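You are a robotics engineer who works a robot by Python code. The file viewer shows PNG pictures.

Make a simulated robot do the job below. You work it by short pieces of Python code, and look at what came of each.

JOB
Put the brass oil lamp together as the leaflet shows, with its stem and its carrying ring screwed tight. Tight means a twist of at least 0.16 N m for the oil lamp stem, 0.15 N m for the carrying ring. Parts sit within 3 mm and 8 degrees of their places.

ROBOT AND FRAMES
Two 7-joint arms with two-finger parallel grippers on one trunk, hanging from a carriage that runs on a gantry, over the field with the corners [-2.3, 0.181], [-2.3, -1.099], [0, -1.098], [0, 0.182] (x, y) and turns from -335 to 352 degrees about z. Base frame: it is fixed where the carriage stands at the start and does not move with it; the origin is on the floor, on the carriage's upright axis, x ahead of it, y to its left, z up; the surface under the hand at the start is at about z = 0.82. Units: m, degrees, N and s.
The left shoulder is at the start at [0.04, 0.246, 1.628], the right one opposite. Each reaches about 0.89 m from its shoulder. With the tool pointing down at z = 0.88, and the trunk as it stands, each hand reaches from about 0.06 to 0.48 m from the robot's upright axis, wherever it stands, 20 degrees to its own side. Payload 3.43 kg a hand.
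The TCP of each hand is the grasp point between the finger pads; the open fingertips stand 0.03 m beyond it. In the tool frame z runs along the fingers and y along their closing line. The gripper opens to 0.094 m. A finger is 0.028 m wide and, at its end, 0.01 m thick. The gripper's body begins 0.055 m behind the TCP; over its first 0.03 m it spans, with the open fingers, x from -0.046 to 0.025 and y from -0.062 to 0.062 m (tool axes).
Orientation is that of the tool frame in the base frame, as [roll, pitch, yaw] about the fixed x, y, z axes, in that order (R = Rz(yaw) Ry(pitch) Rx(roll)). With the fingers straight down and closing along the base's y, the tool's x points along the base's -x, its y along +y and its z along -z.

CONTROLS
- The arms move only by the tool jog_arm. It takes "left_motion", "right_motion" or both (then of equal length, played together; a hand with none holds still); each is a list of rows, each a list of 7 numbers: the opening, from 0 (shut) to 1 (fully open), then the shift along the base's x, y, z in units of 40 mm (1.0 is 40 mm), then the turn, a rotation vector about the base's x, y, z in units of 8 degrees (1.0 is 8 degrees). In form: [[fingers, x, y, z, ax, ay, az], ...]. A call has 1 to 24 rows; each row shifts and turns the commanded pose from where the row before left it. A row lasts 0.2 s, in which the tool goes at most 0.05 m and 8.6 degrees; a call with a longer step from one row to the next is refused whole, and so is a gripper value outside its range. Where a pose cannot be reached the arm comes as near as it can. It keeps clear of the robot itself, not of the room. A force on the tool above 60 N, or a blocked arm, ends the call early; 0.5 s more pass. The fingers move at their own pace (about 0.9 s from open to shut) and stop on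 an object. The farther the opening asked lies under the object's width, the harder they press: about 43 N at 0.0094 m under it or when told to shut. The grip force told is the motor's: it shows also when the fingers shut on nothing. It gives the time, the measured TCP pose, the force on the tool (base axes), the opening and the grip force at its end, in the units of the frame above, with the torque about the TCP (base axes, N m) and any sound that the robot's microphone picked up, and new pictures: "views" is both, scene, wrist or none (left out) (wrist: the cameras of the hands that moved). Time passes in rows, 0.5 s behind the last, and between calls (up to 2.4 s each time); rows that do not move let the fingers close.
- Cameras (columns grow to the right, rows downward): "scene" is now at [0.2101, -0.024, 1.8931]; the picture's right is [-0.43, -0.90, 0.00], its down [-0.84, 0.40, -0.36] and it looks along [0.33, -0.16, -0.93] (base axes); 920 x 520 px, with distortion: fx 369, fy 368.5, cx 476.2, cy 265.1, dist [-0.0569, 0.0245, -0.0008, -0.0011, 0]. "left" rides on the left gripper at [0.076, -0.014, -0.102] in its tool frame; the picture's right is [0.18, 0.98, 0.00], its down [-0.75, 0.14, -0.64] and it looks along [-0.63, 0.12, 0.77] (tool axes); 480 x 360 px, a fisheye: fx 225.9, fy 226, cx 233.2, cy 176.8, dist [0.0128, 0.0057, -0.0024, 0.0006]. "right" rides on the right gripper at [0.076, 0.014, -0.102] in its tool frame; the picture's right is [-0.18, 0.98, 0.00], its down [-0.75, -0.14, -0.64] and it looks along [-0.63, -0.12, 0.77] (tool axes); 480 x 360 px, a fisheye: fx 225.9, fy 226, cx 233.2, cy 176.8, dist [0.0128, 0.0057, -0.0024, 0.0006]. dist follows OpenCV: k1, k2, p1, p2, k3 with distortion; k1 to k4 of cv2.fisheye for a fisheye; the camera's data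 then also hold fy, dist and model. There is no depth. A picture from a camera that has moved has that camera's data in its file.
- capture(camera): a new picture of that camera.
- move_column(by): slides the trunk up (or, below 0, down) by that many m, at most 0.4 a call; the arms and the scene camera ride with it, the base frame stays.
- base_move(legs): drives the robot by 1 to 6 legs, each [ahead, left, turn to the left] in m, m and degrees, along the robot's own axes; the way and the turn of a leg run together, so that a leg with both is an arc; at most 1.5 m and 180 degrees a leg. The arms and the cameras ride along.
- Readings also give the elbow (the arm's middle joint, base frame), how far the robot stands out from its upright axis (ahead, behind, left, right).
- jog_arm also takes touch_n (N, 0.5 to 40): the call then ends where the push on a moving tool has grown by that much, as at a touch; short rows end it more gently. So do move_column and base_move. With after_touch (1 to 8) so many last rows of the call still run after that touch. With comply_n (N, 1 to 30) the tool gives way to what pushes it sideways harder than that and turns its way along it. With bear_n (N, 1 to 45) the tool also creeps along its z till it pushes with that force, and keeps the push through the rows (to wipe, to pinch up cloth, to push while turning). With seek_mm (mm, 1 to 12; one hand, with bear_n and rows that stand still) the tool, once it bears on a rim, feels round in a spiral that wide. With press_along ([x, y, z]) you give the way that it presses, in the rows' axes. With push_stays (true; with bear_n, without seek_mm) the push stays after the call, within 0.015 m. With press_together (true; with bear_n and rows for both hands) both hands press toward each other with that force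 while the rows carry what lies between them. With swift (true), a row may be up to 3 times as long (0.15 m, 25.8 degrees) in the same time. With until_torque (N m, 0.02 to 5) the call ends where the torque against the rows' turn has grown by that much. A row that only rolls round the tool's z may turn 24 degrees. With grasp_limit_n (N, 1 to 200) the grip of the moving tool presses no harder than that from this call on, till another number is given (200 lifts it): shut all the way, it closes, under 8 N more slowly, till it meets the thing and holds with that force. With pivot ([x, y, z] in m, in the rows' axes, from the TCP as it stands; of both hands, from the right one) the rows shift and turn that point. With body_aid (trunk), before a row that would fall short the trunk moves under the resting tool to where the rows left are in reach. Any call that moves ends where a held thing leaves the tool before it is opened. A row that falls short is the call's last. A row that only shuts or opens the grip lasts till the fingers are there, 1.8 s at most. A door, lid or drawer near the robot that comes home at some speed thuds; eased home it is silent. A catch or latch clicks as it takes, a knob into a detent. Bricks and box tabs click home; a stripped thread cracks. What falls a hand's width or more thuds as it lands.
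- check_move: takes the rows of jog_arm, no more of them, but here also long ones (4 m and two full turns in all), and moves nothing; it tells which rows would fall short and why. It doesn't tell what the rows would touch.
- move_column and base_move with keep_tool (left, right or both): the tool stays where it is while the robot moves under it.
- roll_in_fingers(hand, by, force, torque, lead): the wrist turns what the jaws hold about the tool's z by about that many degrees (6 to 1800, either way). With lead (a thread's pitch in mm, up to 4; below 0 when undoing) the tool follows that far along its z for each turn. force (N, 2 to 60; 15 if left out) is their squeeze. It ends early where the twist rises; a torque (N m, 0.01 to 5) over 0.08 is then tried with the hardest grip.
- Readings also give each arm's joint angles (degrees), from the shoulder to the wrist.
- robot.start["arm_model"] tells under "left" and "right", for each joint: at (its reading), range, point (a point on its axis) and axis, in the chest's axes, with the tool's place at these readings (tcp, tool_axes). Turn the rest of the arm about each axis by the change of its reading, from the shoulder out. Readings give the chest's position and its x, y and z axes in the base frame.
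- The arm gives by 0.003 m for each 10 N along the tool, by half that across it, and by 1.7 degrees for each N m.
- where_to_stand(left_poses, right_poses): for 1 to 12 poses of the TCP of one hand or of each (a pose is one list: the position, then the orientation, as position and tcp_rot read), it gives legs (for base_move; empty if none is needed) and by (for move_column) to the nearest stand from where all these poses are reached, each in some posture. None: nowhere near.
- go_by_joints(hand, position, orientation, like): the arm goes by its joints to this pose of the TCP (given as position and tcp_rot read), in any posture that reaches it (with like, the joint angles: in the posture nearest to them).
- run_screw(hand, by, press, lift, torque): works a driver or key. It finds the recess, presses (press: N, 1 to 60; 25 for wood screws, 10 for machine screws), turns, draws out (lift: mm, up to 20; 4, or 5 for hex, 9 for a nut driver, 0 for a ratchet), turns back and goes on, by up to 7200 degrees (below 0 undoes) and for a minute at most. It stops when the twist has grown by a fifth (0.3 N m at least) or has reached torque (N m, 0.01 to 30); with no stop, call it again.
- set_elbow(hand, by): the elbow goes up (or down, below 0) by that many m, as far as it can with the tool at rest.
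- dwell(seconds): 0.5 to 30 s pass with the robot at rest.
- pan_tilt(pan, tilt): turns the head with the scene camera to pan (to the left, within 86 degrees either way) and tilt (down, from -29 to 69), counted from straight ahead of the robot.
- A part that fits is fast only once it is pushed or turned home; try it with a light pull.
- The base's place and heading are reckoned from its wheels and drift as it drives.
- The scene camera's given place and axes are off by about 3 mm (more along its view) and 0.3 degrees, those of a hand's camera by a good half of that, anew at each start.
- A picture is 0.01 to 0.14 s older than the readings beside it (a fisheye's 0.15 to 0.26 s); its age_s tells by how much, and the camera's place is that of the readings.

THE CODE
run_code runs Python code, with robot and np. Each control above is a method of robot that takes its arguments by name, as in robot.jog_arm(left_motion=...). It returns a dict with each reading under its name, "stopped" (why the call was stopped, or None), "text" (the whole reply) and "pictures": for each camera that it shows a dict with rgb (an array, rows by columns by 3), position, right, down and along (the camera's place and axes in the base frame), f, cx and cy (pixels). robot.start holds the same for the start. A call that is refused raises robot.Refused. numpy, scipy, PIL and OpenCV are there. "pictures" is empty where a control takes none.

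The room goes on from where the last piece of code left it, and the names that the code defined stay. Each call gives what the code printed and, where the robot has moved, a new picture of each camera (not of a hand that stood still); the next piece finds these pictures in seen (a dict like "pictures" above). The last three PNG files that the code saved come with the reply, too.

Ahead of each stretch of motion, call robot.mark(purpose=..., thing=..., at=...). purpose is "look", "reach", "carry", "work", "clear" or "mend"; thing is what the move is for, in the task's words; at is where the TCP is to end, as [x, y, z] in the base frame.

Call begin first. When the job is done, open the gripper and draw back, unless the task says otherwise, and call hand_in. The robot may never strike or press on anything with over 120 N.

Request:
begin()

```text
The code runs in /workdir/runs/start0.
clock: 0.0
left_position: [0.5817, 0.115, 1.1572]
left_tcp_rot: [179.9, 0.1, -180.0]
left_wrist_force: [0.1, -0.3, -0.7]
left_moment: [0.03, 0.03, -0.03]
left_finger_gap: 0.0939
left_gripper_force: 0.1
left_joint angles: [29.0, -6.7, -12.1, 64.8, 1.4, -94.5, 12.5]
left_elbow: [0.2277, 0.1989, 1.3506]
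right_position: [0.4925, -0.3498, 1.1596]
right_tcp_rot: [180.0, 0.1, 180.0]
right_wrist_force: [-0.2, -0.5, -0.1]
right_moment: [-0.01, 0.0, 0.01]
right_finger_gap: 0.0942
right_gripper_force: 0.1
right_joint angles: [13.0, 6.9, 3.2, 88.0, 28.0, -102.9, -32.1]
right_elbow: [0.1466, -0.2881, 1.3086]
trunk travel left (down, up): [-0.781, 0.0]
robot x, y, heading: [-0.0018, 0.0013, 0.1]
stands out: [0.628, 0.094, 0.31, 0.412]
chest position: [-0.0, -0.0002, 1.6271]
chest axes: [[1.0, 0.0, 0.0], [0.0, 1.0, 0.0], [0.0, 0.0, 1.0]]
head pan, tilt: [-25.5, 68.8]
at 0 s; pictures: scene, right, left
```

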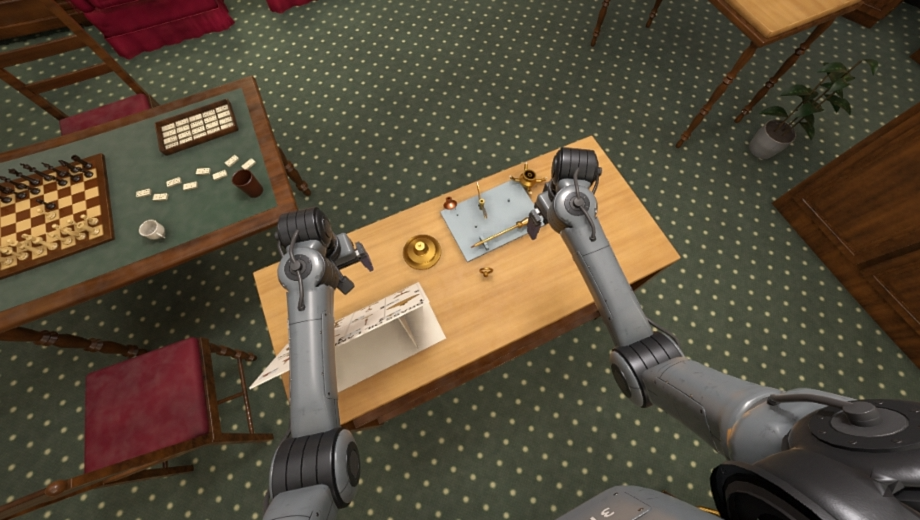

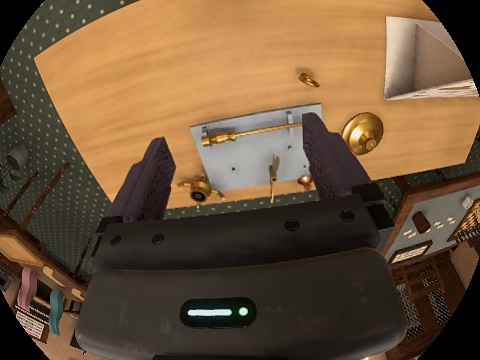

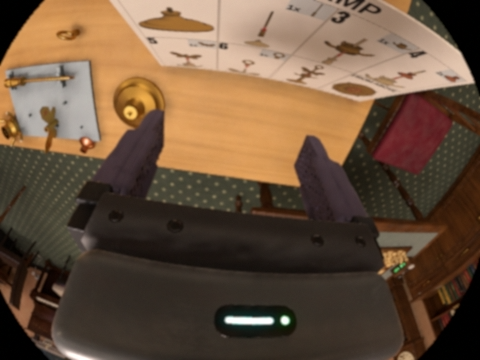

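```python
from PIL import Image
import cv2, json
s=robot.start
for k,v in s.items():
    if k not in('pictures',): print(k,v)
for k,p in s['pictures'].items():
    print(k,{a:b for a,b in p.items() if a!='rgb'})
def crop(p,box,sc,name):
    im=Image.fromarray(p['rgb']).crop(box); im=im.resize((int(im.width*sc),int(im.height*sc)),Image.BICUBIC); im.save(name)
crop(s['pictures']['scene'],(390,140,590,300),6,'a.png')
crop(s['pictures']['left'],(100,0,480,130),4,'b.png')
crop(s['pictures']['right'],(160,50,400,220),5,'c.png')
```

```text
stopped None
text clock: 0.0
left_position: [0.5817, 0.115, 1.1572]
left_tcp_rot: [179.9, 0.1, -180.0]
left_wrist_force: [0.1, -0.3, -0.7]
left_moment: [0.03, 0.03, -0.03]
left_finger_gap: 0.0939
left_gripper_force: 0.1
left_joint angles: [29.0, -6.7, -12.1, 64.8, 1.4, -94.5, 12.5]
left_elbow: [0.2277, 0.1989, 1.3506]
right_position: [0.4925, -0.3498, 1.1596]
right_tcp_rot: [180.0, 0.1, 180.0]
right_wrist_force: [-0.2, -0.5, -0.1]
right_moment: [-0.01, 0.0, 0.01]
right_finger_gap: 0.0942
right_gripper_force: 0.1
right_joint angles: [13.0, 6.9, 3.2, 88.0, 28.0, -102.9, -32.1]
right_elbow: [0.1466, -0.2881, 1.3086]
trunk travel left (down, up): [-0.781, 0.0]
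robot x, y, heading: [-0.0018, 0.0013, 0.1]
stands out: [0.628, 0.094, 0.31, 0.412]
chest position: [-0.0, -0.0002, 1.6271]
chest axes: [[1.0, 0.0, 0.0], [0.0, 1.0, 0.0], [0.0, 0.0, 1.0]]
head pan, tilt: [-25.5, 68.8]
clock 0.0
left_position [0.5817, 0.115, 1.1572]
left_tcp_rot [179.9, 0.1, -180.0]
left_wrist_force [0.1, -0.3, -0.7]
left_moment [0.03, 0.03, -0.03]
left_finger_gap 0.0939
left_gripper_force 0.1
left_joint angles [29.0, -6.7, -12.1, 64.8, 1.4, -94.5, 12.5]
left_elbow [0.2277, 0.1989, 1.3506]
right_position [0.4925, -0.3498, 1.1596]
right_tcp_rot [180.0, 0.1, 180.0]
right_wrist_force [-0.2, -0.5, -0.1]
right_moment [-0.01, 0.0, 0.01]
right_finger_gap 0.0942
right_gripper_force 0.1
right_joint angles [13.0, 6.9, 3.2, 88.0, 28.0, -102.9, -32.1]
right_elbow [0.1466, -0.2881, 1.3086]
trunk travel left (down, up) [-0.781, 0.0]
robot x, y, heading [-0.0018, 0.0013, 0.1]
stands out [0.628, 0.094, 0.31, 0.412]
chest position [-0.0, -0.0002, 1.6271]
chest axes [[1.0, 0.0, 0.0], [0.0, 1.0, 0.0], [0.0, 0.0, 1.0]]
head pan, tilt [-25.5, 68.8]
arm_model {'left': {'at': [29.0, -6.7, -12.09, 64.8, 1.35, -94.49, 12.45], 'range': [[-66.0, 170.0], [-23.0, 147.0], [-147.0, 147.0], [2.0, 144.0], [-84.0, 84.0], [-115.0, 115.0], [-172.0, 172.0]], 'point': [[0.04, 0.1732, 0.0], [0.04, 0.2462, 0.0], [0.0889, 0.2343, -0.0883], [0.2295, 0.2001, -0.2788], [0.5059, 0.1323, -0.2878], [0.582, 0.1155, -0.2816], [0.582, 0.1155, -0.3366]], 'axis': [[0.0, -1.0, 0.0], [0.8746, 0.0, 0.4848], [-0.4815, 0.1167, 0.8686], [-0.2386, -0.9711, -0.0018], [-0.0766, 0.017, 0.9969], [-0.2156, -0.9765, 0.0], [-0.0001, 0.0001, 1.0]], 'slides': [False, False, False, False, False, False, False], 'tcp': [0.582, 0.1154, -0.4716], 'tool_axes': [[-1.0, 0.0, -0.0001], [0.0, 1.0, -0.0001], [0.0001, -0.0001, -1.0]]},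 'right': {'at': [13.01, 6.91, 3.22, 87.95, 27.97, -102.86, -32.07], 'range': [[-66.0, 170.0], [-23.0, 147.0], [-147.0, 147.0], [2.0, 144.0], [-84.0, 84.0], [-115.0, 115.0], [-172.0, 172.0]], 'point': [[0.04, -0.1732, 0.0], [0.04, -0.2462, 0.0], [0.0627, -0.2584, -0.0983], [0.1461, -0.2887, -0.3205], [0.429, -0.3093, -0.2953], [0.4935, -0.3498, -0.2779], [0.4935, -0.3498, -0.3329]], 'axis': [[0.0, -1.0, 0.0], [-0.9743, 0.0, -0.2251], [0.2235, -0.1202, -0.9673], [-0.0817, -0.9912, 0.1043], [0.1886, -0.1182, -0.9749], [-0.5311, -0.8473, -0.0001], [0.0, 0.0001, -1.0]], 'slides': [False, False, False, False, False, False, False], 'tcp': [0.4935, -0.3498, -0.4679], 'tool_axes': [[-1.0, 0.0002, 0.0], [0.0002, 1.0, 0.0001], [0.0, 0.0001, -1.0]]}}
scene {'position': array([ 0.2101, -0.024 ,  1.8931]), 'right': array([-0.4298, -0.9029,  0.    ]), 'down': array([-0.8416,  0.4006, -0.3624]), 'along': array([ 0.3272, -0.1557, -0.932 ]), 'f': 369.0, 'cx': 476.2, 'cy': 265.1, 'fy': 368.5, 'dist': array([-0.0569,  0.0245, -0.0008, -0.0011,  0.    ]), 'model': 'radial', 'age_s': 0.018}
right {'position': array([ 0.4178, -0.3356,  1.2645]), 'right': array([1.844e-01, 9.829e-01, 6.000e-04]), 'down': array([ 0.7538, -0.1417,  0.6416]), 'along': array([ 0.6307, -0.1179, -0.767 ]), 'f': 225.9, 'cx': 233.2, 'cy': 176.8, 'fy': 226.0, 'dist': array([ 0.0128,  0.0057, -0.0024,  0.0006]), 'model': 'fisheye', 'age_s': 0.202}
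left {'position': array([0.5043, 0.1011, 1.2586]), 'right': array([-1.844e-01,  9.828e-01, -9.000e-04]), 'down': array([0.7535, 0.142 , 0.6419]), 'along': array([ 0.631 ,  0.1176, -0.7667]), 'f': 225.9, 'cx': 233.2, 'cy': 176.8, 'fy': 226.0, 'dist': array([ 0.0128,  0.0057, -0.0024,  0.0006]), 'model': 'fisheye', 'age_s': 0.156}
at 0 s; pictures: a.png, b.png, c.png
```

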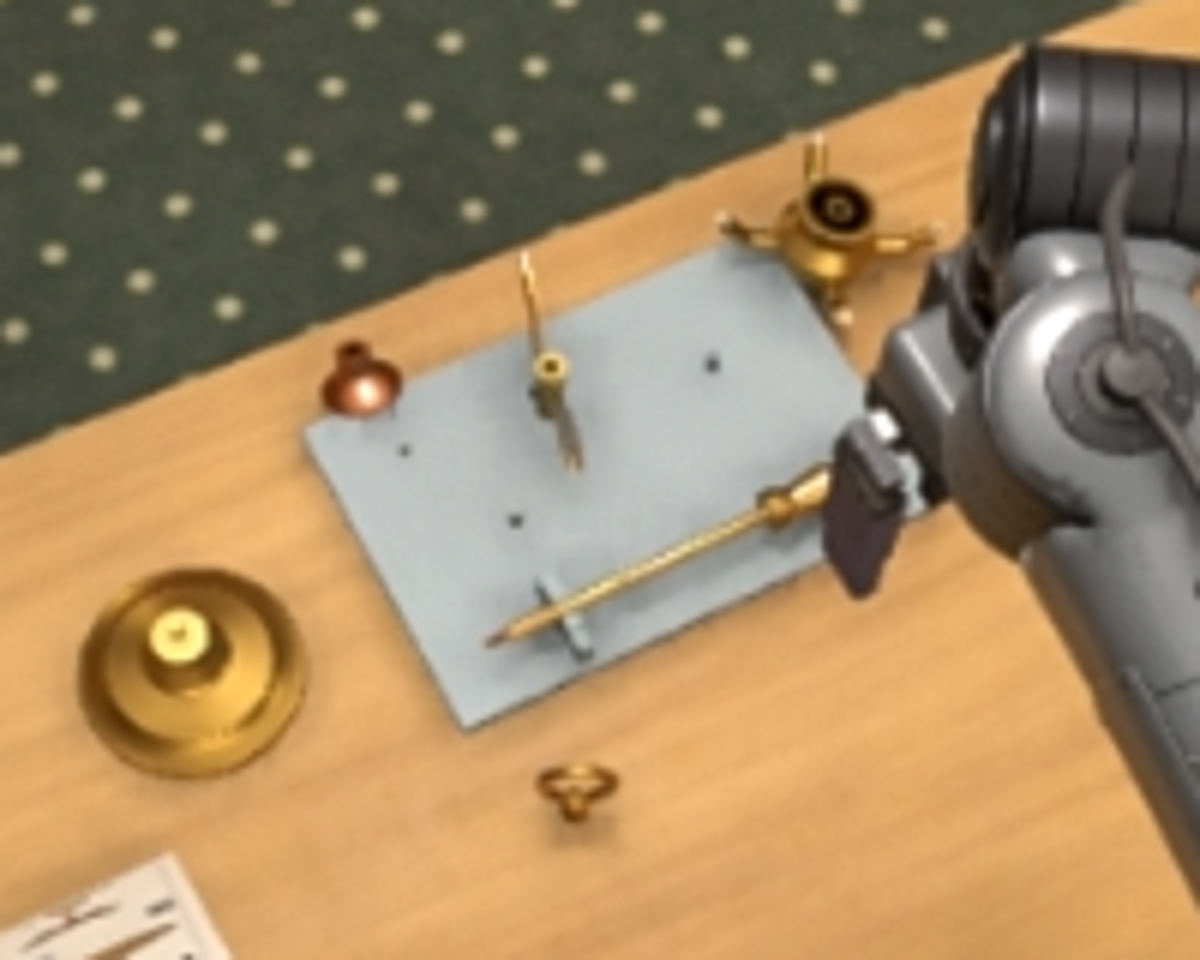

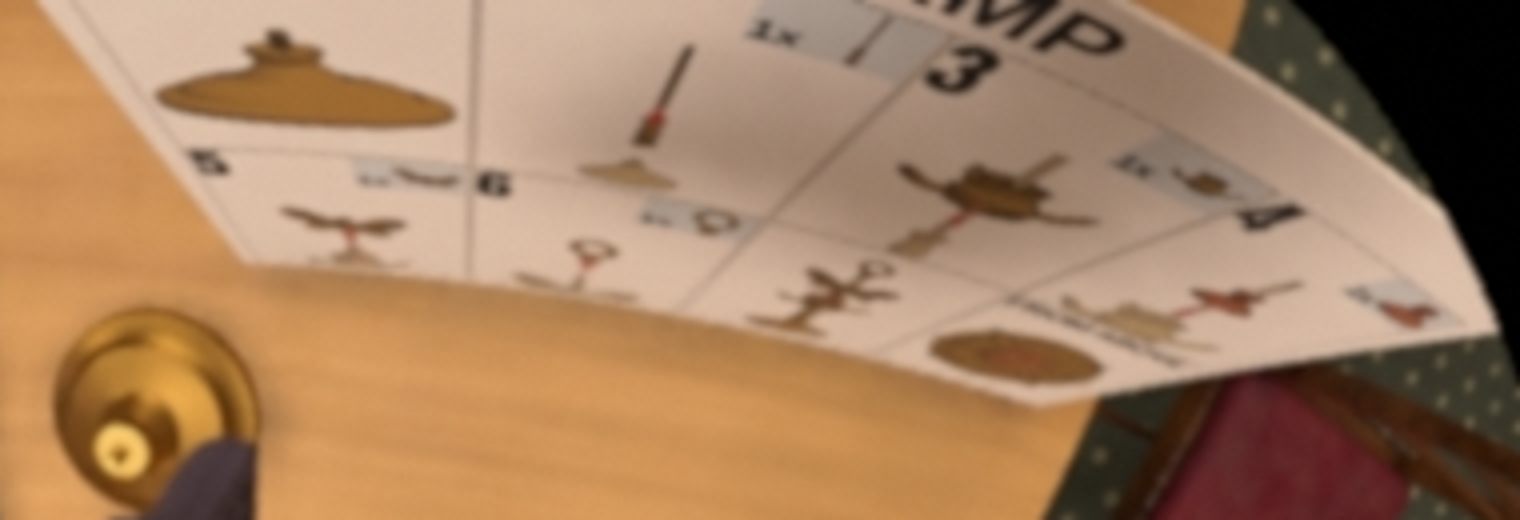

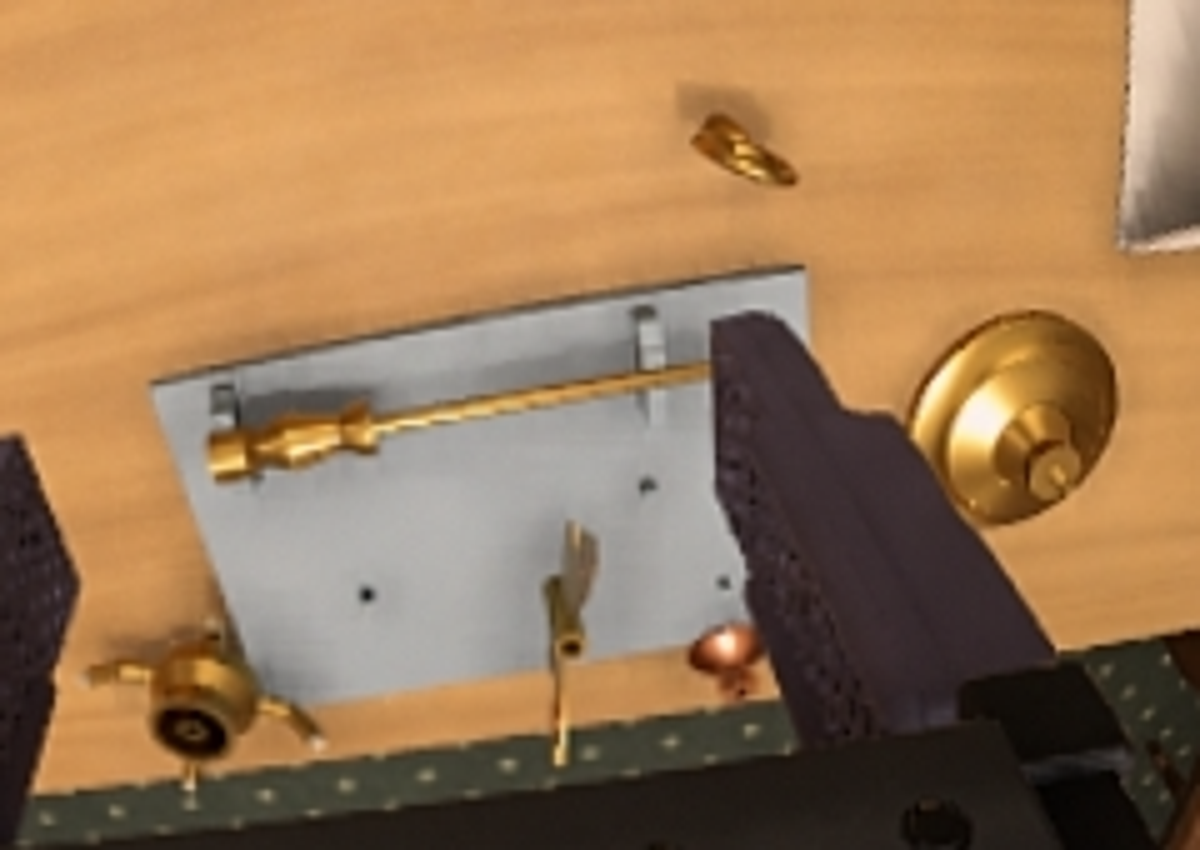

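```python
from scipy.spatial.transform import Rotation as Rot
from scipy.optimize import least_squares
np.set_printoptions(precision=4,suppress=True,linewidth=150)
def KK(p): return np.array([[p['f'],0,p['cx']],[0,p.get('fy',p['f']),p['cy']],[0,0,1.]])
def RC(p):
    M=np.array([p['right'],p['down'],p['along']],float).T
    u,_,vt=np.linalg.svd(M); return u@vt
def ray(p,uv):
    uv=np.array(uv,float).reshape(-1,1,2)
    if p['model']=='fisheye': n=cv2.fisheye.undistortPoints(uv,KK(p),np.array(p['dist'],float))
    else: n=cv2.undistortPoints(uv,KK(p),np.array(p['dist'],float))
    n=n.reshape(-1,2); d=np.c_[n,np.ones(len(n))]@RC(p).T
    d/=np.linalg.norm(d,axis=1)[:,None]
    return d[0] if len(d)==1 else d
def proj(p,X):
    X=np.array(X,float); sh=X.shape
    c=(X.reshape(-1,3)-p['position'])@RC(p)
    if p['model']=='fisheye':
        r=np.hypot(c[:,0],c[:,1])+1e-12; th=np.arctan2(r,c[:,2]); k=p['dist']
        td=th*(1+k[0]*th**2+k[1]*th**4+k[2]*th**6+k[3]*th**8)
        x=c[:,0]/r*td;y=c[:,1]/r*td
    else:
        a=c[:,0]/c[:,2];b=c[:,1]/c[:,2];r2=a*a+b*b;k1,k2,p1,p2,k3=p['dist']
        f=1+k1*r2+k2*r2**2+k3*r2**3
        x=a*f+2*p1*a*b+p2*(r2+2*a*a);y=b*f+p1*(r2+2*b*b)+2*p2*a*b
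    return np.c_[x*p['f']+p['cx'],y*p['fy']+p['cy']].reshape(sh[:-1]+(2,))
def onz(p,uv,z):
    d=ray(p,uv); o=np.array(p['position']); return o+d*((z-o[2])/d[...,2])[...,None]
def tri(obs):
    A=np.zeros((3,3));b=np.zeros(3)
    for p,uv in obs:
        d=ray(p,uv);M=np.eye(3)-np.outer(d,d);A+=M;b+=M@p['position']
    X=np.linalg.solve(A,b)
    return X,[np.round(proj(p,X)-uv,1) for p,uv in obs]
def avg(cam,n=8):
    ps=[robot.capture(camera=cam)['pictures'][cam] for i in range(n)]
    p=dict(ps[-1]);p['rgb']=np.mean([q['rgb'] for q in ps],0).round().astype(np.uint8);return p
def uncrop(xy,box,sc): return (box[0]+(xy[0]+.5)/sc-.5,box[1]+(xy[1]+.5)/sc-.5)
S0=avg('scene');L0=avg('left');R0=avg('right')
sa=lambda xy:(S0,uncrop(xy,(390,140),6)); lb=lambda xy:(L0,uncrop(xy,(100,0),4)); rc=lambda xy:(R0,uncrop(xy,(160,50),5))
print('mat corner',tri([sa((468,728)),rc((805,266))]))
print('foot top',tri([sa((178,632)),rc((1060,485)),lb((120,455))]))
print('reservoir top',tri([sa((838,207)),rc((193,731))]))
print('refl top',tri([sa((550,367)),rc((570,643))]))
print('cover top',tri([sa((352,350)),rc((738,688))]))
print('leaflet bottom right',tri([sa((172,852)),lb((252,265))]))
print('leaflet bottom left',onz(L0,lb((1042,405))[1],0.82), onz(L0,lb((252,265))[1],0.82))
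print('leaflet top left',tri([(S0,(250,388)),lb((1500,332))]))
crop(S0,(240,260,460,420),5,'a.png')
```

```text
mat corner (array([ 0.6087, -0.1837,  0.8293]), [array([-0.1, -0.3]), array([-0. , -0.5])])
foot top (array([ 0.7027, -0.0679,  0.8749]), [array([ 0.2, -0.6]), array([ 0.3, -2. ]), array([-0.2,  1.4])])
reservoir top (array([ 0.785 , -0.4919,  0.8714]), [array([ 0., -0.]), array([ 0.1, -0. ])])
refl top (array([ 0.762 , -0.3048,  0.8709]), [array([ 0.1, -0.2]), array([ 0.2, -0.3])])
cover top (array([ 0.8295, -0.2175,  0.8488]), [array([ 0., -0.]), array([ 0., -0.])])
leaflet bottom right (array([ 0.6147, -0.0192,  0.8181]), [array([0. , 0.1]), array([-0.1,  0.1])])
leaflet bottom left [0.5975 0.4045 0.82  ] [ 0.614  -0.0186  0.82  ]
leaflet top left (array([0.456 , 0.4098, 1.0559]), [array([-0.3, -0.2]), array([-0.1, -0.6])])
at 0 s; pictures: a.png
```

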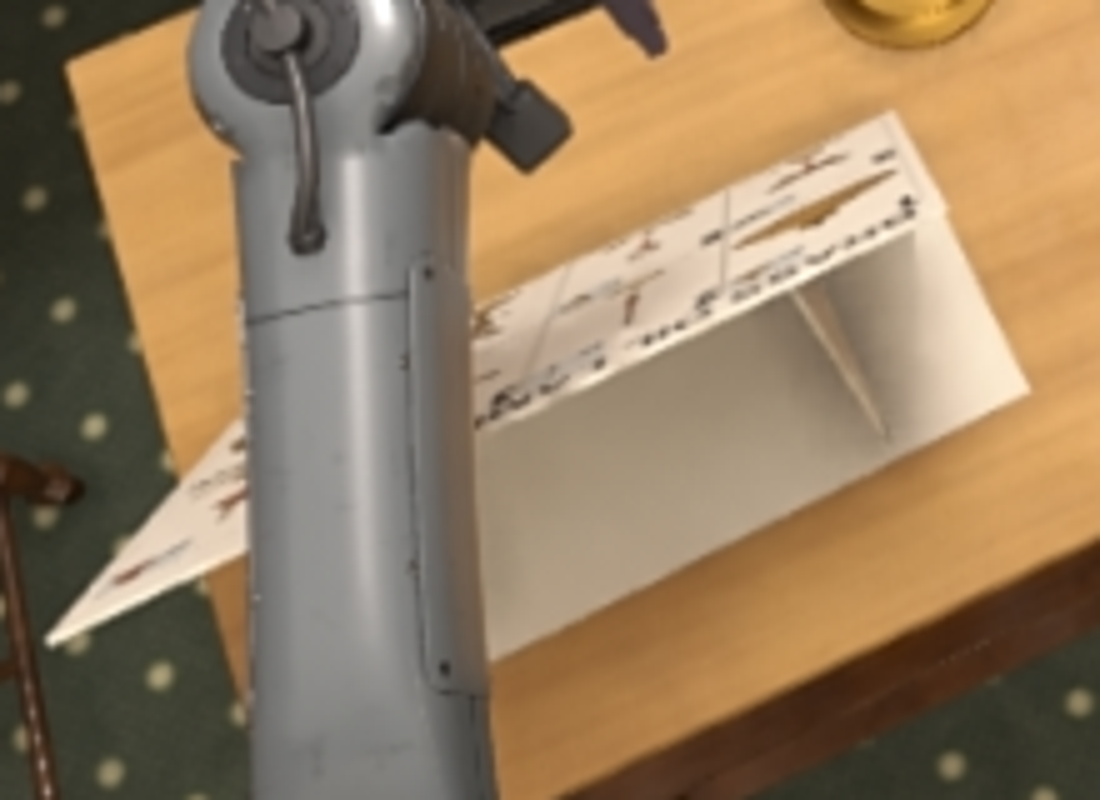

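```python
def rect(p,O,U,V,W,H,name=None):
    u,v=np.meshgrid(np.linspace(0,1,W),np.linspace(0,1,H))
    X=np.array(O)+u[...,None]*np.array(U)+v[...,None]*np.array(V)
    m=proj(p,X).astype(np.float32)
    im=cv2.remap(p['rgb'],m[...,0],m[...,1],cv2.INTER_CUBIC)
    if name: Image.fromarray(im).save(name)
    return im
BL=np.array([0.614,-0.0186,0.82]);BR=np.array([0.5975,0.4045,0.82]);TR=np.array([0.456,0.4098,1.0559])
up=TR-BR
L1=avg('left',20)
f=L1['rgb'].astype(np.float32);g=cv2.GaussianBlur(f,(0,0),1.3);L1['rgb']=np.clip(f+1.8*(f-g),0,255).astype(np.uint8)
rect(L1,BL+up*1.05,(BR-BL)*1.02,-up*1.1,1400,950,'a.png');
rect(S0,BL+up*1.05,(BR-BL)*1.02,-up*1.1,1000,700,'b.png');
```

```text
at 0 s; pictures: a.png, b.png
```

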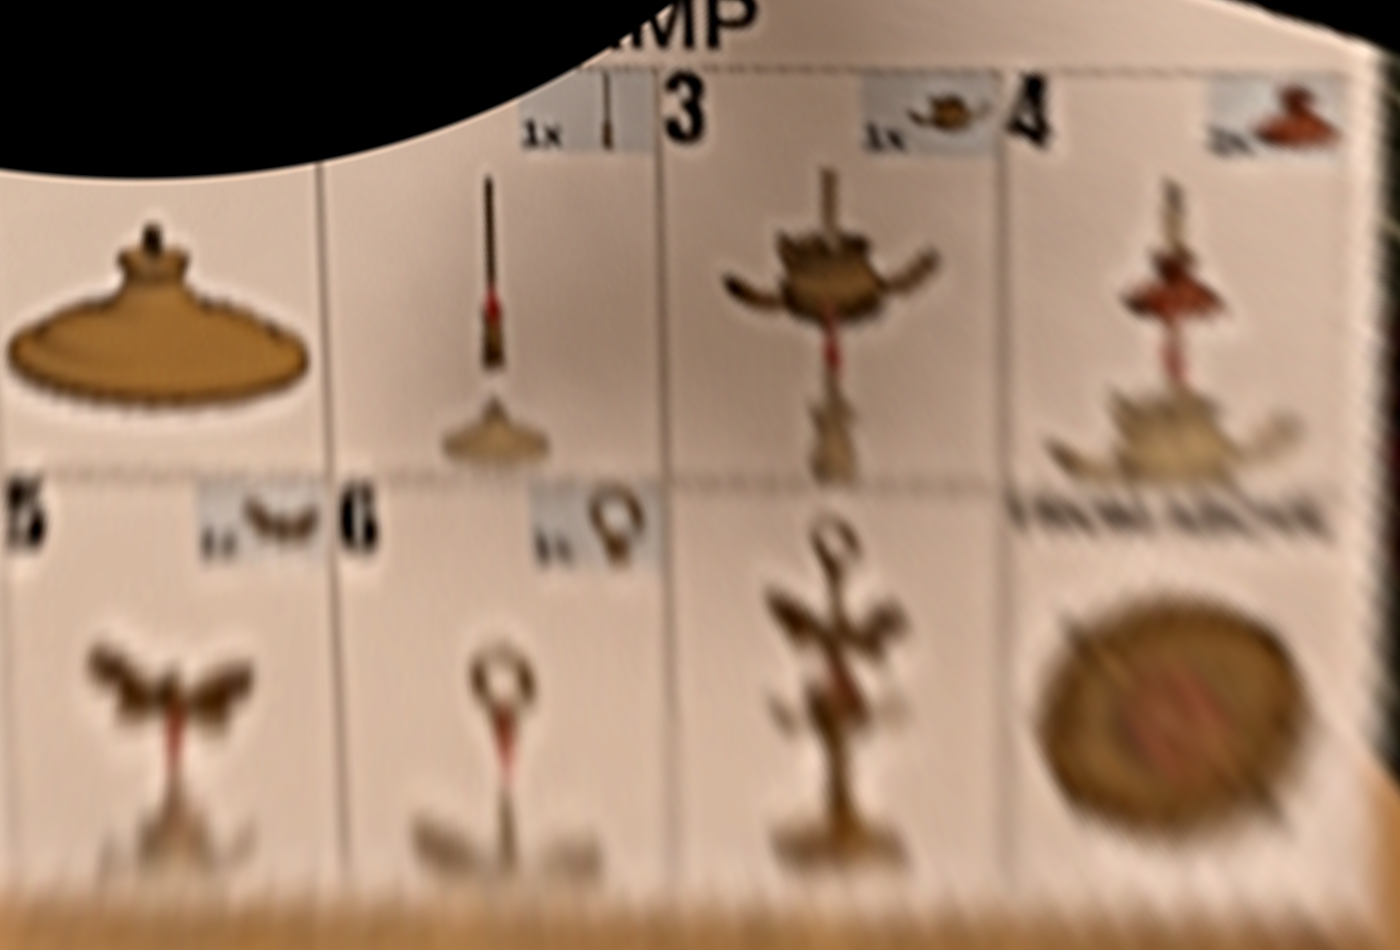

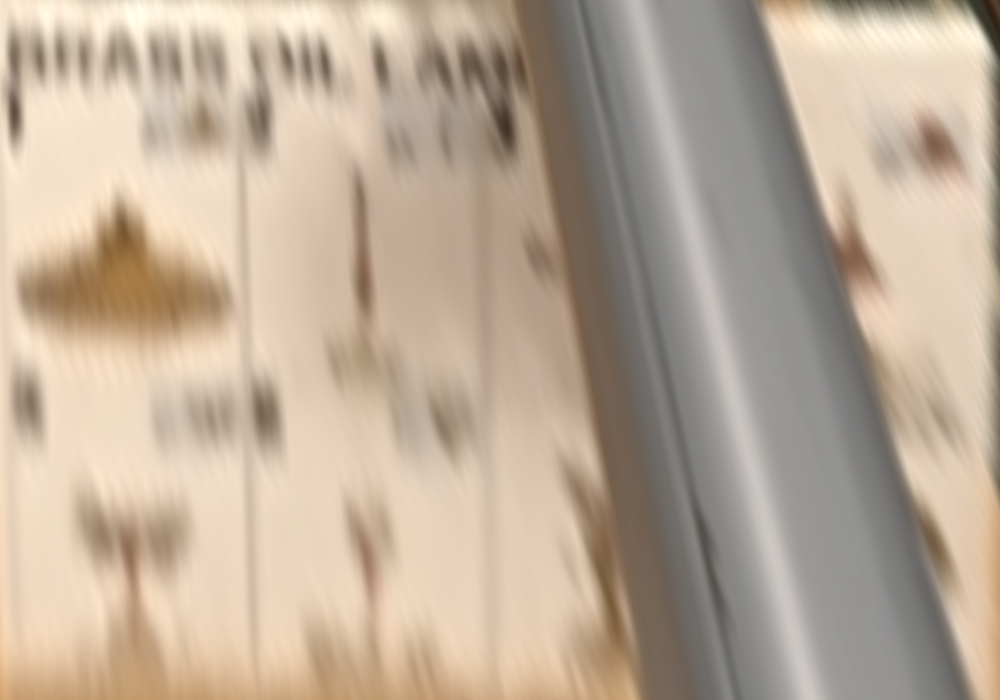

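```python
print('table',onz(S0,[(253,273),(593,136),(679,258),(340,428)],0.82))
print('mat',onz(S0,[sa((468,728))[1],sa((303,430))[1],sa((735,240))[1]],0.825))
print('stem collar',tri([sa((772,505)),rc((365,427))]))
print('stem at rest',tri([sa((560,612)),rc((650,380))]))
for z in (0.845,0.85,0.855):
    print(z,'tip',onz(S0,sa((485,642))[1],z),'base',onz(R0,rc((212,459))[1],z), onz(S0,sa((772,505))[1],z),onz(R0,rc((365,427))[1],z))
print('ring',tri([sa((575,808)),rc((712,135))]), onz(S0,[sa((538,783))[1],sa((619,783))[1]],0.853))
print('butterfly tips',tri([sa((524,255)),rc((560,765))]),tri([sa((575,470)),rc((573,522))]))
print('spouts',tri([sa((722,218)),rc((318,743))]),tri([sa((940,228)),rc((85,680))]),tri([sa((818,137)),rc((190,800))]),tri([sa((843,318)),rc((212,630))]))
print('pins',tri([sa((712,364)),rc((366,595))]),tri([sa((516,521)),rc((646,485))]),tri([sa((405,450)),rc((723,582))]))
AM=robot.start['arm_model']
def fk(h,q,chest=(0,0,1.6271),yaw=0,full=False):
    m=AM[h];R=np.eye(3);t=np.zeros(3);pts=[]
    for i in range(7):
        a=np.array(m['axis'][i]);a=a/np.linalg.norm(a);p=np.array(m['point'][i])
        pts.append(R@p+t)
        Ri=Rot.from_rotvec(a*np.radians(q[i]-m['at'][i])).as_matrix()
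        t=R@(p-Ri@p)+t;R=R@Ri
    C=Rot.from_euler('z',yaw,degrees=True).as_matrix()
    P=C@(R@np.array(m['tcp'])+t)+chest;T=C@R@np.array(m['tool_axes']).T
    if full: return P,T,np.array(pts)@C.T+chest
    return P,T
def ik(h,P,T,q0,chest,yaw=0,w=2e-5,mar=4):
    rg=np.array(AM[h]['range'],float);lo=rg[:,0]+mar;hi=rg[:,1]-mar
    q0=np.clip(q0,lo+.01,hi-.01)
    def f(q):
        p,t=fk(h,q,chest,yaw)
        return np.r_[p-P,0.2*Rot.from_matrix(t@T.T).as_rotvec(),w*(q-q0)]
    r=least_squares(f,q0,bounds=(lo,hi),x_scale=50,max_nfev=60)
    return r.x,np.linalg.norm(r.fun[:6])
def side(az,dn):
    # tool z toward azimuth az, pitched down by dn; camera (tool x) on top
    a,d=np.radians([az,dn]);z=np.array([np.cos(a)*np.cos(d),np.sin(a)*np.cos(d),-np.sin(d)])
    x=np.array([np.cos(a)*np.sin(d),np.sin(a)*np.sin(d),np.cos(d)]);return np.c_[x,np.cross(z,x),z]
def eul(T): return Rot.from_matrix(T).as_euler('xyz',degrees=True)
def mat(e): return Rot.from_euler('xyz',e,degrees=True).as_matrix()
print(eul(side(180,90)))
crop(R0,(170,100,330,215),8,'c.png');crop(L0,(0,10,170,170),6,'b.png')
```

```text
table [[ 0.864   0.442   0.82  ]
 [ 0.8612 -0.808   0.82  ]
 [ 0.3297 -0.7994  0.82  ]
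 [ 0.3177  0.3317  0.82  ]]
mat [[ 0.6093 -0.1842  0.825 ]
 [ 0.8085 -0.177   0.825 ]
 [ 0.8164 -0.4488  0.825 ]]
stem collar (array([ 0.6462, -0.3795,  0.8504]), [array([ 0., -0.]), array([ 0., -0.])])
stem at rest (array([ 0.6478, -0.2554,  0.836 ]), [array([-0.1, -1.2]), array([ 0.3, -1.7])])
0.845 tip [ 0.6416 -0.2095  0.845 ] base [ 0.652  -0.4481  0.845 ] [ 0.6484 -0.3813  0.845 ] [ 0.6492 -0.3801  0.845 ]
0.85 tip [ 0.6396 -0.2086  0.85  ] base [ 0.6492 -0.4468  0.85  ] [ 0.6463 -0.3796  0.85  ] [ 0.6464 -0.3795  0.85  ]
0.855 tip [ 0.6375 -0.2077  0.855 ] base [ 0.6464 -0.4454  0.855 ] [ 0.6442 -0.3778  0.855 ] [ 0.6437 -0.379   0.855 ]
ring (array([ 0.5518, -0.2176,  0.8112]), [array([-0.3, -0.5]), array([-0.1, -0.8])]) [[ 0.5568 -0.1991  0.853 ]
 [ 0.5393 -0.2358  0.853 ]]
butterfly tips (array([ 0.8176, -0.3162,  0.8942]), [array([ 0.1, -0.3]), array([ 0.2, -0.3])]) (array([ 0.7129, -0.2962,  0.8451]), [array([ 0. , -0.2]), array([ 0.1, -0.3])])
spouts (array([ 0.8101, -0.4339,  0.8649]), [array([ 0.1, -0.2]), array([ 0.2, -0.2])]) (array([ 0.7587, -0.5446,  0.8527]), [array([-0.2,  0.1]), array([-0.3,  0.1])]) (array([ 0.8296, -0.5049,  0.8746]), [array([ 0.5, -0.4]), array([ 0.7, -0.4])]) (array([ 0.7219, -0.4621,  0.8725]), [array([ 0.5, -0.6]), array([ 0.9, -0.7])])
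pins (array([ 0.7459, -0.3973,  0.8332]), [array([ 0.1, -0.3]), array([ 0.2, -0.4])]) (array([ 0.7076, -0.2587,  0.8293]), [array([ 0. , -0.7]), array([ 0.3, -0.9])]) (array([ 0.771, -0.222,  0.831]), [array([ 0. , -0.4]), array([ 0.2, -0.5])])
[180.   0. 180.]
at 0 s; pictures: c.png, b.png
```

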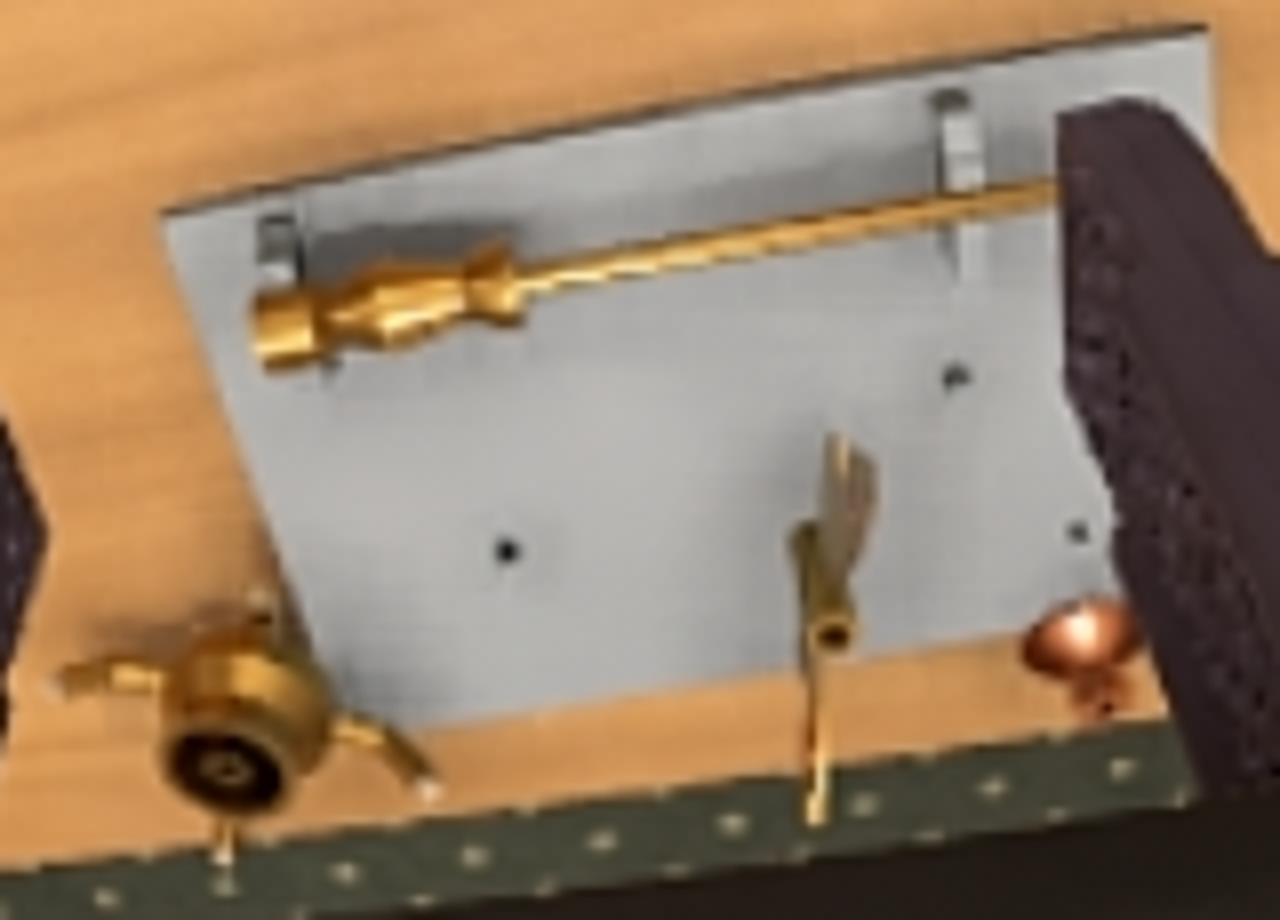

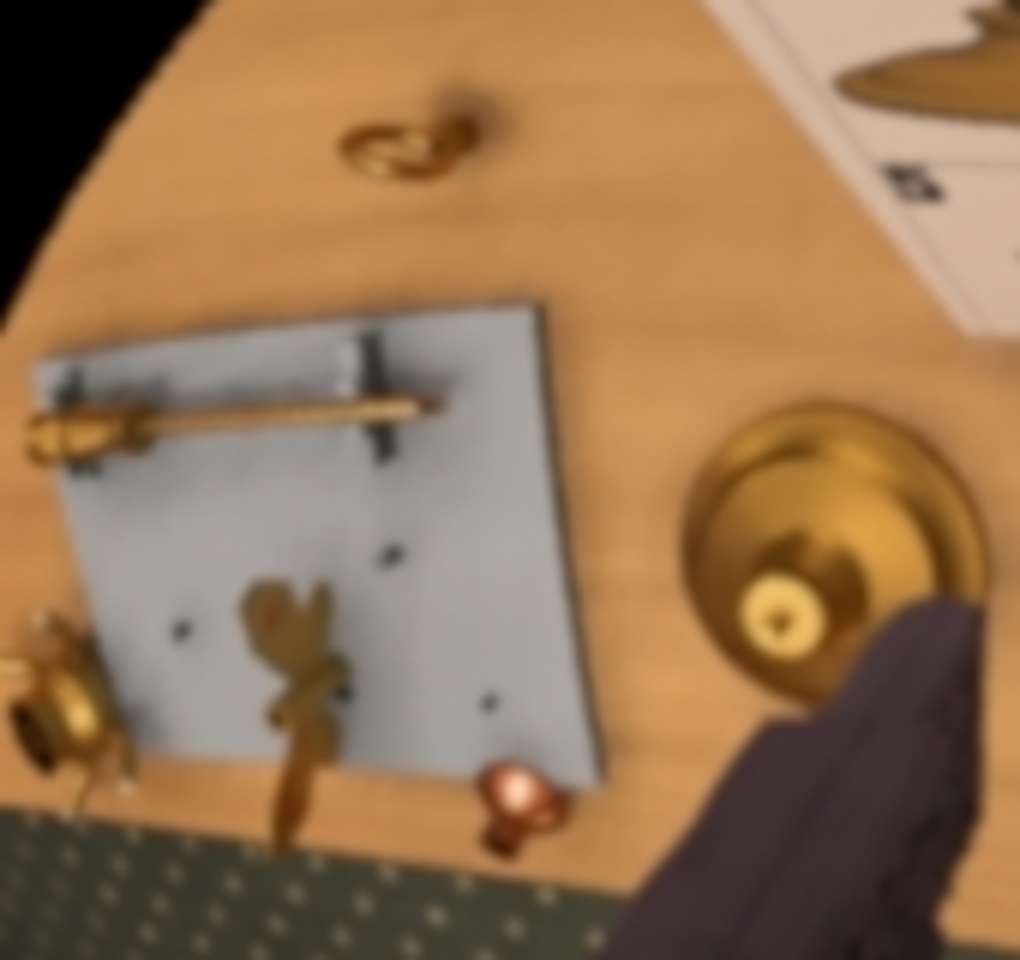

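```python
import time
Rp={'stem':((0.646,-0.355,0.865),side(90,90)),'stemup':((0.70,-0.075,0.955),side(55,0)),'knob':((0.70,-0.075,0.875),side(55,35)),
'res23':((0.775,-0.492,0.865),side(23,35)),'res-22':((0.775,-0.492,0.865),side(-22,35)),'over':((0.695,-0.075,1.15),side(55,35)),'lid':((0.82,-0.225,0.86),side(25,35)),'bfly':((0.75,-0.305,0.865),side(-11,35))}
Lp={'top':((0.703,-0.068,1.10),side(180,90)),'ring':((0.55,-0.218,0.87),side(65,90)),'ringup':((0.703,-0.068,1.18),side(90,90))}
t=time.time()
for y,yaw,z in [(-0.25,0,1.25),(-0.25,-5,1.25),(-0.2,0,1.2),(-0.3,0,1.3)]:
    print('---',y,yaw,z)
    for k,(P,T) in Rp.items():
        out=[]
        for q7 in (-140,140):
            q,e=ik('right',np.array(P),T,np.array([50,25,0,60,0,-40,q7]),(0,y,z),yaw);out.append((e,q))
        print(k,[(round(e,3),np.round(q)) for e,q in out])
    for k,(P,T) in Lp.items():
        q,e=ik('left',np.array(P),T,np.array([50,10,0,50,0,-90,0]),(0,y,z),yaw);print('L',k,round(e,3),np.round(q))
print(time.time()-t)
```

```text
--- -0.25 0 1.25
stem [(np.float64(0.0), array([  83.,   -7., -122.,   22.,  -71.,   25., -145.])), (np.float64(0.0), array([ 45.,  -9.,  -5.,  52., -20., -98., 119.]))]
stemup [(np.float64(0.0), array([  47.,  -10.,  -38.,   37.,  -21.,   16., -163.])), (np.float64(0.0), array([ 46., -19.,  -2.,  28., -39.,   3., 163.]))]
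knob [(np.float64(0.0), array([  65.,  -18.,  -66.,   13.,  -28.,    4., -138.])), (np.float64(0.015), array([ 52., -19., -10.,  24., -29., -25., 168.]))]
res23 [(np.float64(0.0), array([  43.,   16.,  -16.,   48.,  -33.,  -23., -158.])), (np.float64(0.0), array([ 41.,  -2.,  24.,  49., -27., -42., 160.]))]
res-22 [(np.float64(0.0), array([  42.,    7.,  -33.,   51.,   22.,  -46., -148.])), (np.float64(0.0), array([ 41., -12.,   5.,  48.,  33., -28., 168.]))]
over [(np.float64(0.0), array([  68.,  -15.,  -20.,   48.,  -55.,  -45., -143.])), (np.float64(0.087), array([ 45., -19., -23.,  75., -12., -60., 168.]))]
lid [(np.float64(0.025), array([  70.,  -13., -136.,   10.,   -5.,    6.,  -54.])), (np.float64(0.024), array([ 61., -18.,  16.,  10.,  -0., -17., 151.]))]
bfly [(np.float64(0.0), array([  43.,   -6.,  -44.,   47.,   27.,  -46., -149.])), (np.float64(0.022), array([ 35., -19., -12.,  52.,  34., -32., 168.]))]
L top 0.0 [  83.   -3.   18.   19.  -58. -111.   57.]
L ring 0.0 [  31.  -18.   -2.   73.  -45. -111.  -60.]
L ringup 0.0 [  95.   -2.   16.    9.  -51. -111.  -38.]
--- -0.25 -5 1.25
stem [(np.float64(0.005), array([  85.,  -16., -143.,   22.,  -58.,   43., -132.])), (np.float64(0.0), array([ 51., -13.,  -9.,  41., -21., -93., 121.]))]
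stemup [(np.float64(0.0), array([  55.,  -18.,  -50.,   21.,  -15.,   26., -154.])), (np.float64(0.025), array([ 50., -19., -15.,  24., -38.,  10., 168.]))]
knob [(np.float64(0.015), array([  70.,  -19., -112.,   22.,  -10.,   14.,  -92.])), (np.float64(0.05), array([ 47., -19., -18.,  31., -31., -22., 168.]))]
res23 [(np.float64(0.0), array([  49.,    9.,  -18.,   36.,  -32.,  -20., -164.])), (np.float64(0.0), array([ 46.,  -5.,  21.,  39., -24., -38., 156.]))]
res-22 [(np.float64(0.0), array([  47.,   -0.,  -35.,   40.,   21.,  -41., -148.])), (np.float64(0.0), array([ 47., -16.,   6.,  36.,  32., -22., 168.]))]
over [(np.float64(0.0), array([  76.,  -19.,  -29.,   37.,  -53.,  -34., -141.])), (np.float64(0.108), array([ 44., -19., -30.,  75., -12., -53., 168.]))]
lid [(np.float64(0.044), array([  70.,  -18., -143.,   10.,   -4.,    6.,  -48.])), (np.float64(0.045), array([ 60., -19.,  -2.,  11.,  -7., -16., 168.]))]
bfly [(np.float64(0.0), array([  47.,  -13.,  -45.,   36.,   25.,  -41., -148.])), (np.float64(0.045), array([ 35., -19., -17.,  53.,  29., -34., 168.]))]
L top 0.0 [  89.   -6.  -20.    6.   77. -110.  -65.]
L ring 0.0 [  26.  -12.   -8.   82.  -20. -111.  -78.]
L ringup 0.015 [  96.   -5.  -17.    6.   59. -111. -139.]
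--- -0.2 0 1.2
stem [(np.float64(0.0), array([  87.,    6., -103.,   35.,  -80.,    9., -150.])), (np.float64(0.0), array([  44.,   -7.,    0.,   62.,  -18., -107.,  112.]))]
stemup [(np.float64(0.0), array([  43.,   -2.,  -33.,   56.,  -26.,    5., -159.])), (np.float64(0.0), array([ 39., -19.,   5.,  51., -45., -13., 168.]))]
knob [(np.float64(0.0), array([  50.,   -9.,  -26.,   44.,  -40.,  -29., -164.])), (np.float64(0.003), array([ 44., -19.,  -1.,  46., -34., -44., 168.]))]
res23 [(np.float64(0.0), array([  45.,   21.,  -11.,   51.,  -41.,  -26., -155.])), (np.float64(0.0), array([ 43.,  -1.,  31.,  54., -33., -51., 160.]))]
res-22 [(np.float64(0.0), array([  41.,   14.,  -30.,   61.,   15.,  -52., -147.])), (np.float64(0.0), array([ 40.,  -8.,   5.,  58.,  32., -38., 165.]))]
over [(np.float64(0.0), array([  71.,  -13.,  -12.,   52.,  -67.,  -50., -138.])), (np.float64(0.088), array([ 48., -19., -20.,  80., -11., -69., 168.]))]
lid [(np.float64(0.0), array([  60.,   -8.,  -19.,   21.,  -16.,  -23., -168.])), (np.float64(0.0), array([ 57., -15.,  12.,  25.,  -4., -30., 156.]))]
bfly [(np.float64(0.0), array([  42.,    4.,  -44.,   63.,   21.,  -56., -147.])), (np.float64(0.0), array([ 36., -19.,  -8.,  60.,  38., -37., 163.]))]
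L top 0.0 [  89.  -12.  -16.   16.   48. -111.  -33.]
L ring 0.007 [  33.  -16.  -22.   76.   -0. -111.  -87.]
L ringup 0.0 [  99.   -7.   11.   10.  -29. -111.  -54.]
--- -0.3 0 1.3
stem [(np.float64(0.02), array([  72.,  -10.,  -72.,    9.,  -70.,  -22., -168.])), (np.float64(0.0), array([ 49., -11., -11.,  36., -18., -87., 124.]))]
stemup [(np.float64(0.018), array([  54.,  -19.,  -64.,   16.,    1.,   27., -140.])), (np.float64(0.035), array([ 48., -19., -16.,  21., -31.,  14., 168.]))]
knob [(np.float64(0.036), array([  65.,  -19., -109.,   19.,   -7.,    9.,  -96.])), (np.float64(0.058), array([ 46., -19., -19.,  26., -25., -17., 168.]))]
res23 [(np.float64(0.0), array([  44.,   10.,  -20.,   38.,  -25.,  -17., -162.])), (np.float64(0.0), array([ 41.,  -4.,  19.,  40., -21., -32., 158.]))]
res-22 [(np.float64(0.0), array([  46.,   -2.,  -36.,   32.,   25.,  -36., -145.])), (np.float64(0.0), array([ 48., -17.,  14.,  28.,  33., -11., 168.]))]
over [(np.float64(0.0), array([  68.,  -19.,  -27.,   39.,  -44.,  -38., -149.])), (np.float64(0.092), array([ 43., -19., -27.,  69., -14., -49., 168.]))]
lid [(np.float64(0.061), array([  58.,  -16.,  -41.,   10.,   -5.,  -10., -151.])), (np.float64(0.06), array([ 56., -19.,  -1.,  10.,  -2., -12., 168.]))]
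bfly [(np.float64(0.0), array([  54.,  -18.,  -61.,   14.,   16.,  -36., -119.])), (np.float64(0.058), array([ 34., -19., -12.,  47.,  27., -26., 168.]))]
L top 0.007 [  65.   -1.   -1.   46.    0. -111.    1.]
L ring 0.0 [  28.  -13.    0.   70.  -51. -105.  -59.]
L ringup 0.0 [  88.    2.   18.   12.  -60. -111.  -34.]
3.3913938999176025
at 0 s; pictures: none, as the robot has not moved
```

```python
ST={}
def upd(r,show=True):
    ST.update({k:v for k,v in r.items() if k not in('pictures',)})
    if show: print(r['text'])
    return r
robot.mark(purpose='reach',thing='oil lamp stem',at=[0.646,-0.355,0.865])
r=upd(robot.base_move(legs=[[0,-0.21,0]],keep_tool='both'))
S1=avg('scene')
r=upd(robot.move_column(by=-0.14,keep_tool='both'))
```

```text
clock: 1.0
left_position: [0.5817, 0.1153, 1.1573]
left_tcp_rot: [179.9, 0.1, -180.0]
left_wrist_force: [0.2, 0.6, -0.1]
left_moment: [-0.01, 0.02, 0.01]
left_finger_gap: 0.0939
left_gripper_force: 0.0
left_joint angles: [28.9, -6.6, -11.9, 64.9, 1.3, -94.5, 12.3]
left_elbow: [0.2324, 0.1981, 1.349]
right_position: [0.4926, -0.3496, 1.1598]
right_tcp_rot: [180.0, 0.1, 180.0]
right_wrist_force: [-0.3, 0.3, 0.8]
right_moment: [0.01, 0.01, 0.0]
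right_finger_gap: 0.0942
right_gripper_force: 0.1
right_joint angles: [13.0, 6.9, 2.9, 88.1, 28.0, -102.9, -31.8]
right_elbow: [0.1447, -0.2892, 1.3072]
trunk travel left (down, up): [-0.781, 0.0]
robot x, y, heading: [-0.0065, -0.0022, 0.2]
stands out: [0.628, 0.094, 0.31, 0.41]
chest position: [-0.0005, -0.0015, 1.628]
chest axes: [[1.0, 0.0, 0.0], [0.0, 1.0, 0.0], [0.0, 0.0, 1.0]]
head pan, tilt: [-25.5, 68.8]
cut short: leg 1
clock: 1.5
left_position: [0.5818, 0.1153, 1.1573]
left_tcp_rot: [179.9, 0.1, -180.0]
left_wrist_force: [-0.1, 0.3, -1.7]
left_moment: [-0.03, -0.01, 0.01]
left_finger_gap: 0.0939
left_gripper_force: 0.0
left_joint angles: [28.9, -6.6, -11.9, 64.9, 1.3, -94.5, 12.3]
left_elbow: [0.2324, 0.1981, 1.349]
right_position: [0.4926, -0.3497, 1.1598]
right_tcp_rot: [180.0, 0.1, 180.0]
right_wrist_force: [-0.2, 0.2, 0.2]
right_moment: [0.0, 0.03, -0.01]
right_finger_gap: 0.0942
right_gripper_force: 0.1
right_joint angles: [13.0, 6.9, 2.9, 88.1, 28.0, -102.9, -31.8]
right_elbow: [0.1447, -0.2892, 1.3072]
right hand out of reach, approached as far as the arm can: row 1
trunk travel left (down, up): [-0.781, 0.0]
robot x, y, heading: [-0.0065, -0.0022, 0.2]
stands out: [0.628, 0.094, 0.31, 0.41]
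chest position: [-0.0005, -0.0015, 1.628]
chest axes: [[1.0, 0.0, 0.0], [0.0, 1.0, 0.0], [0.0, 0.0, 1.0]]
head pan, tilt: [-25.5, 68.8]
at 2 s; pictures: scene
```

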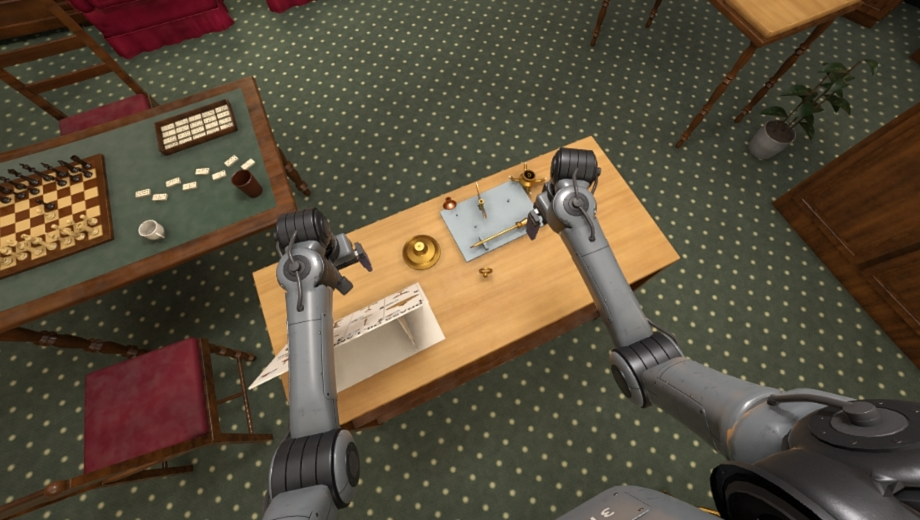

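```python
r=upd(robot.base_move(legs=[[-0.003,-0.21,0]],keep_tool='both'))
```

```text
clock: 2.0
left_position: [0.5817, 0.1152, 1.1573]
left_tcp_rot: [179.9, 0.1, -180.0]
left_wrist_force: [-0.3, 0.4, -0.7]
left_moment: [-0.01, 0.0, -0.01]
left_finger_gap: 0.0939
left_gripper_force: 0.0
left_joint angles: [28.9, -6.6, -11.9, 64.9, 1.3, -94.5, 12.3]
left_elbow: [0.2324, 0.1981, 1.349]
right_position: [0.4926, -0.3497, 1.1598]
right_tcp_rot: [180.0, 0.1, 180.0]
right_wrist_force: [-0.3, -0.3, -0.3]
right_moment: [0.01, 0.01, 0.0]
right_finger_gap: 0.0942
right_gripper_force: 0.1
right_joint angles: [13.0, 6.9, 2.9, 88.1, 28.0, -102.9, -31.8]
right_elbow: [0.1447, -0.2892, 1.3072]
trunk travel left (down, up): [-0.781, 0.0]
robot x, y, heading: [-0.0065, -0.0022, 0.2]
stands out: [0.628, 0.094, 0.31, 0.41]
chest position: [-0.0005, -0.0015, 1.628]
chest axes: [[1.0, 0.0, 0.0], [0.0, 1.0, 0.0], [0.0, 0.0, 1.0]]
head pan, tilt: [-25.5, 68.8]
cut short: leg 1
at 2 s; pictures: scene
```

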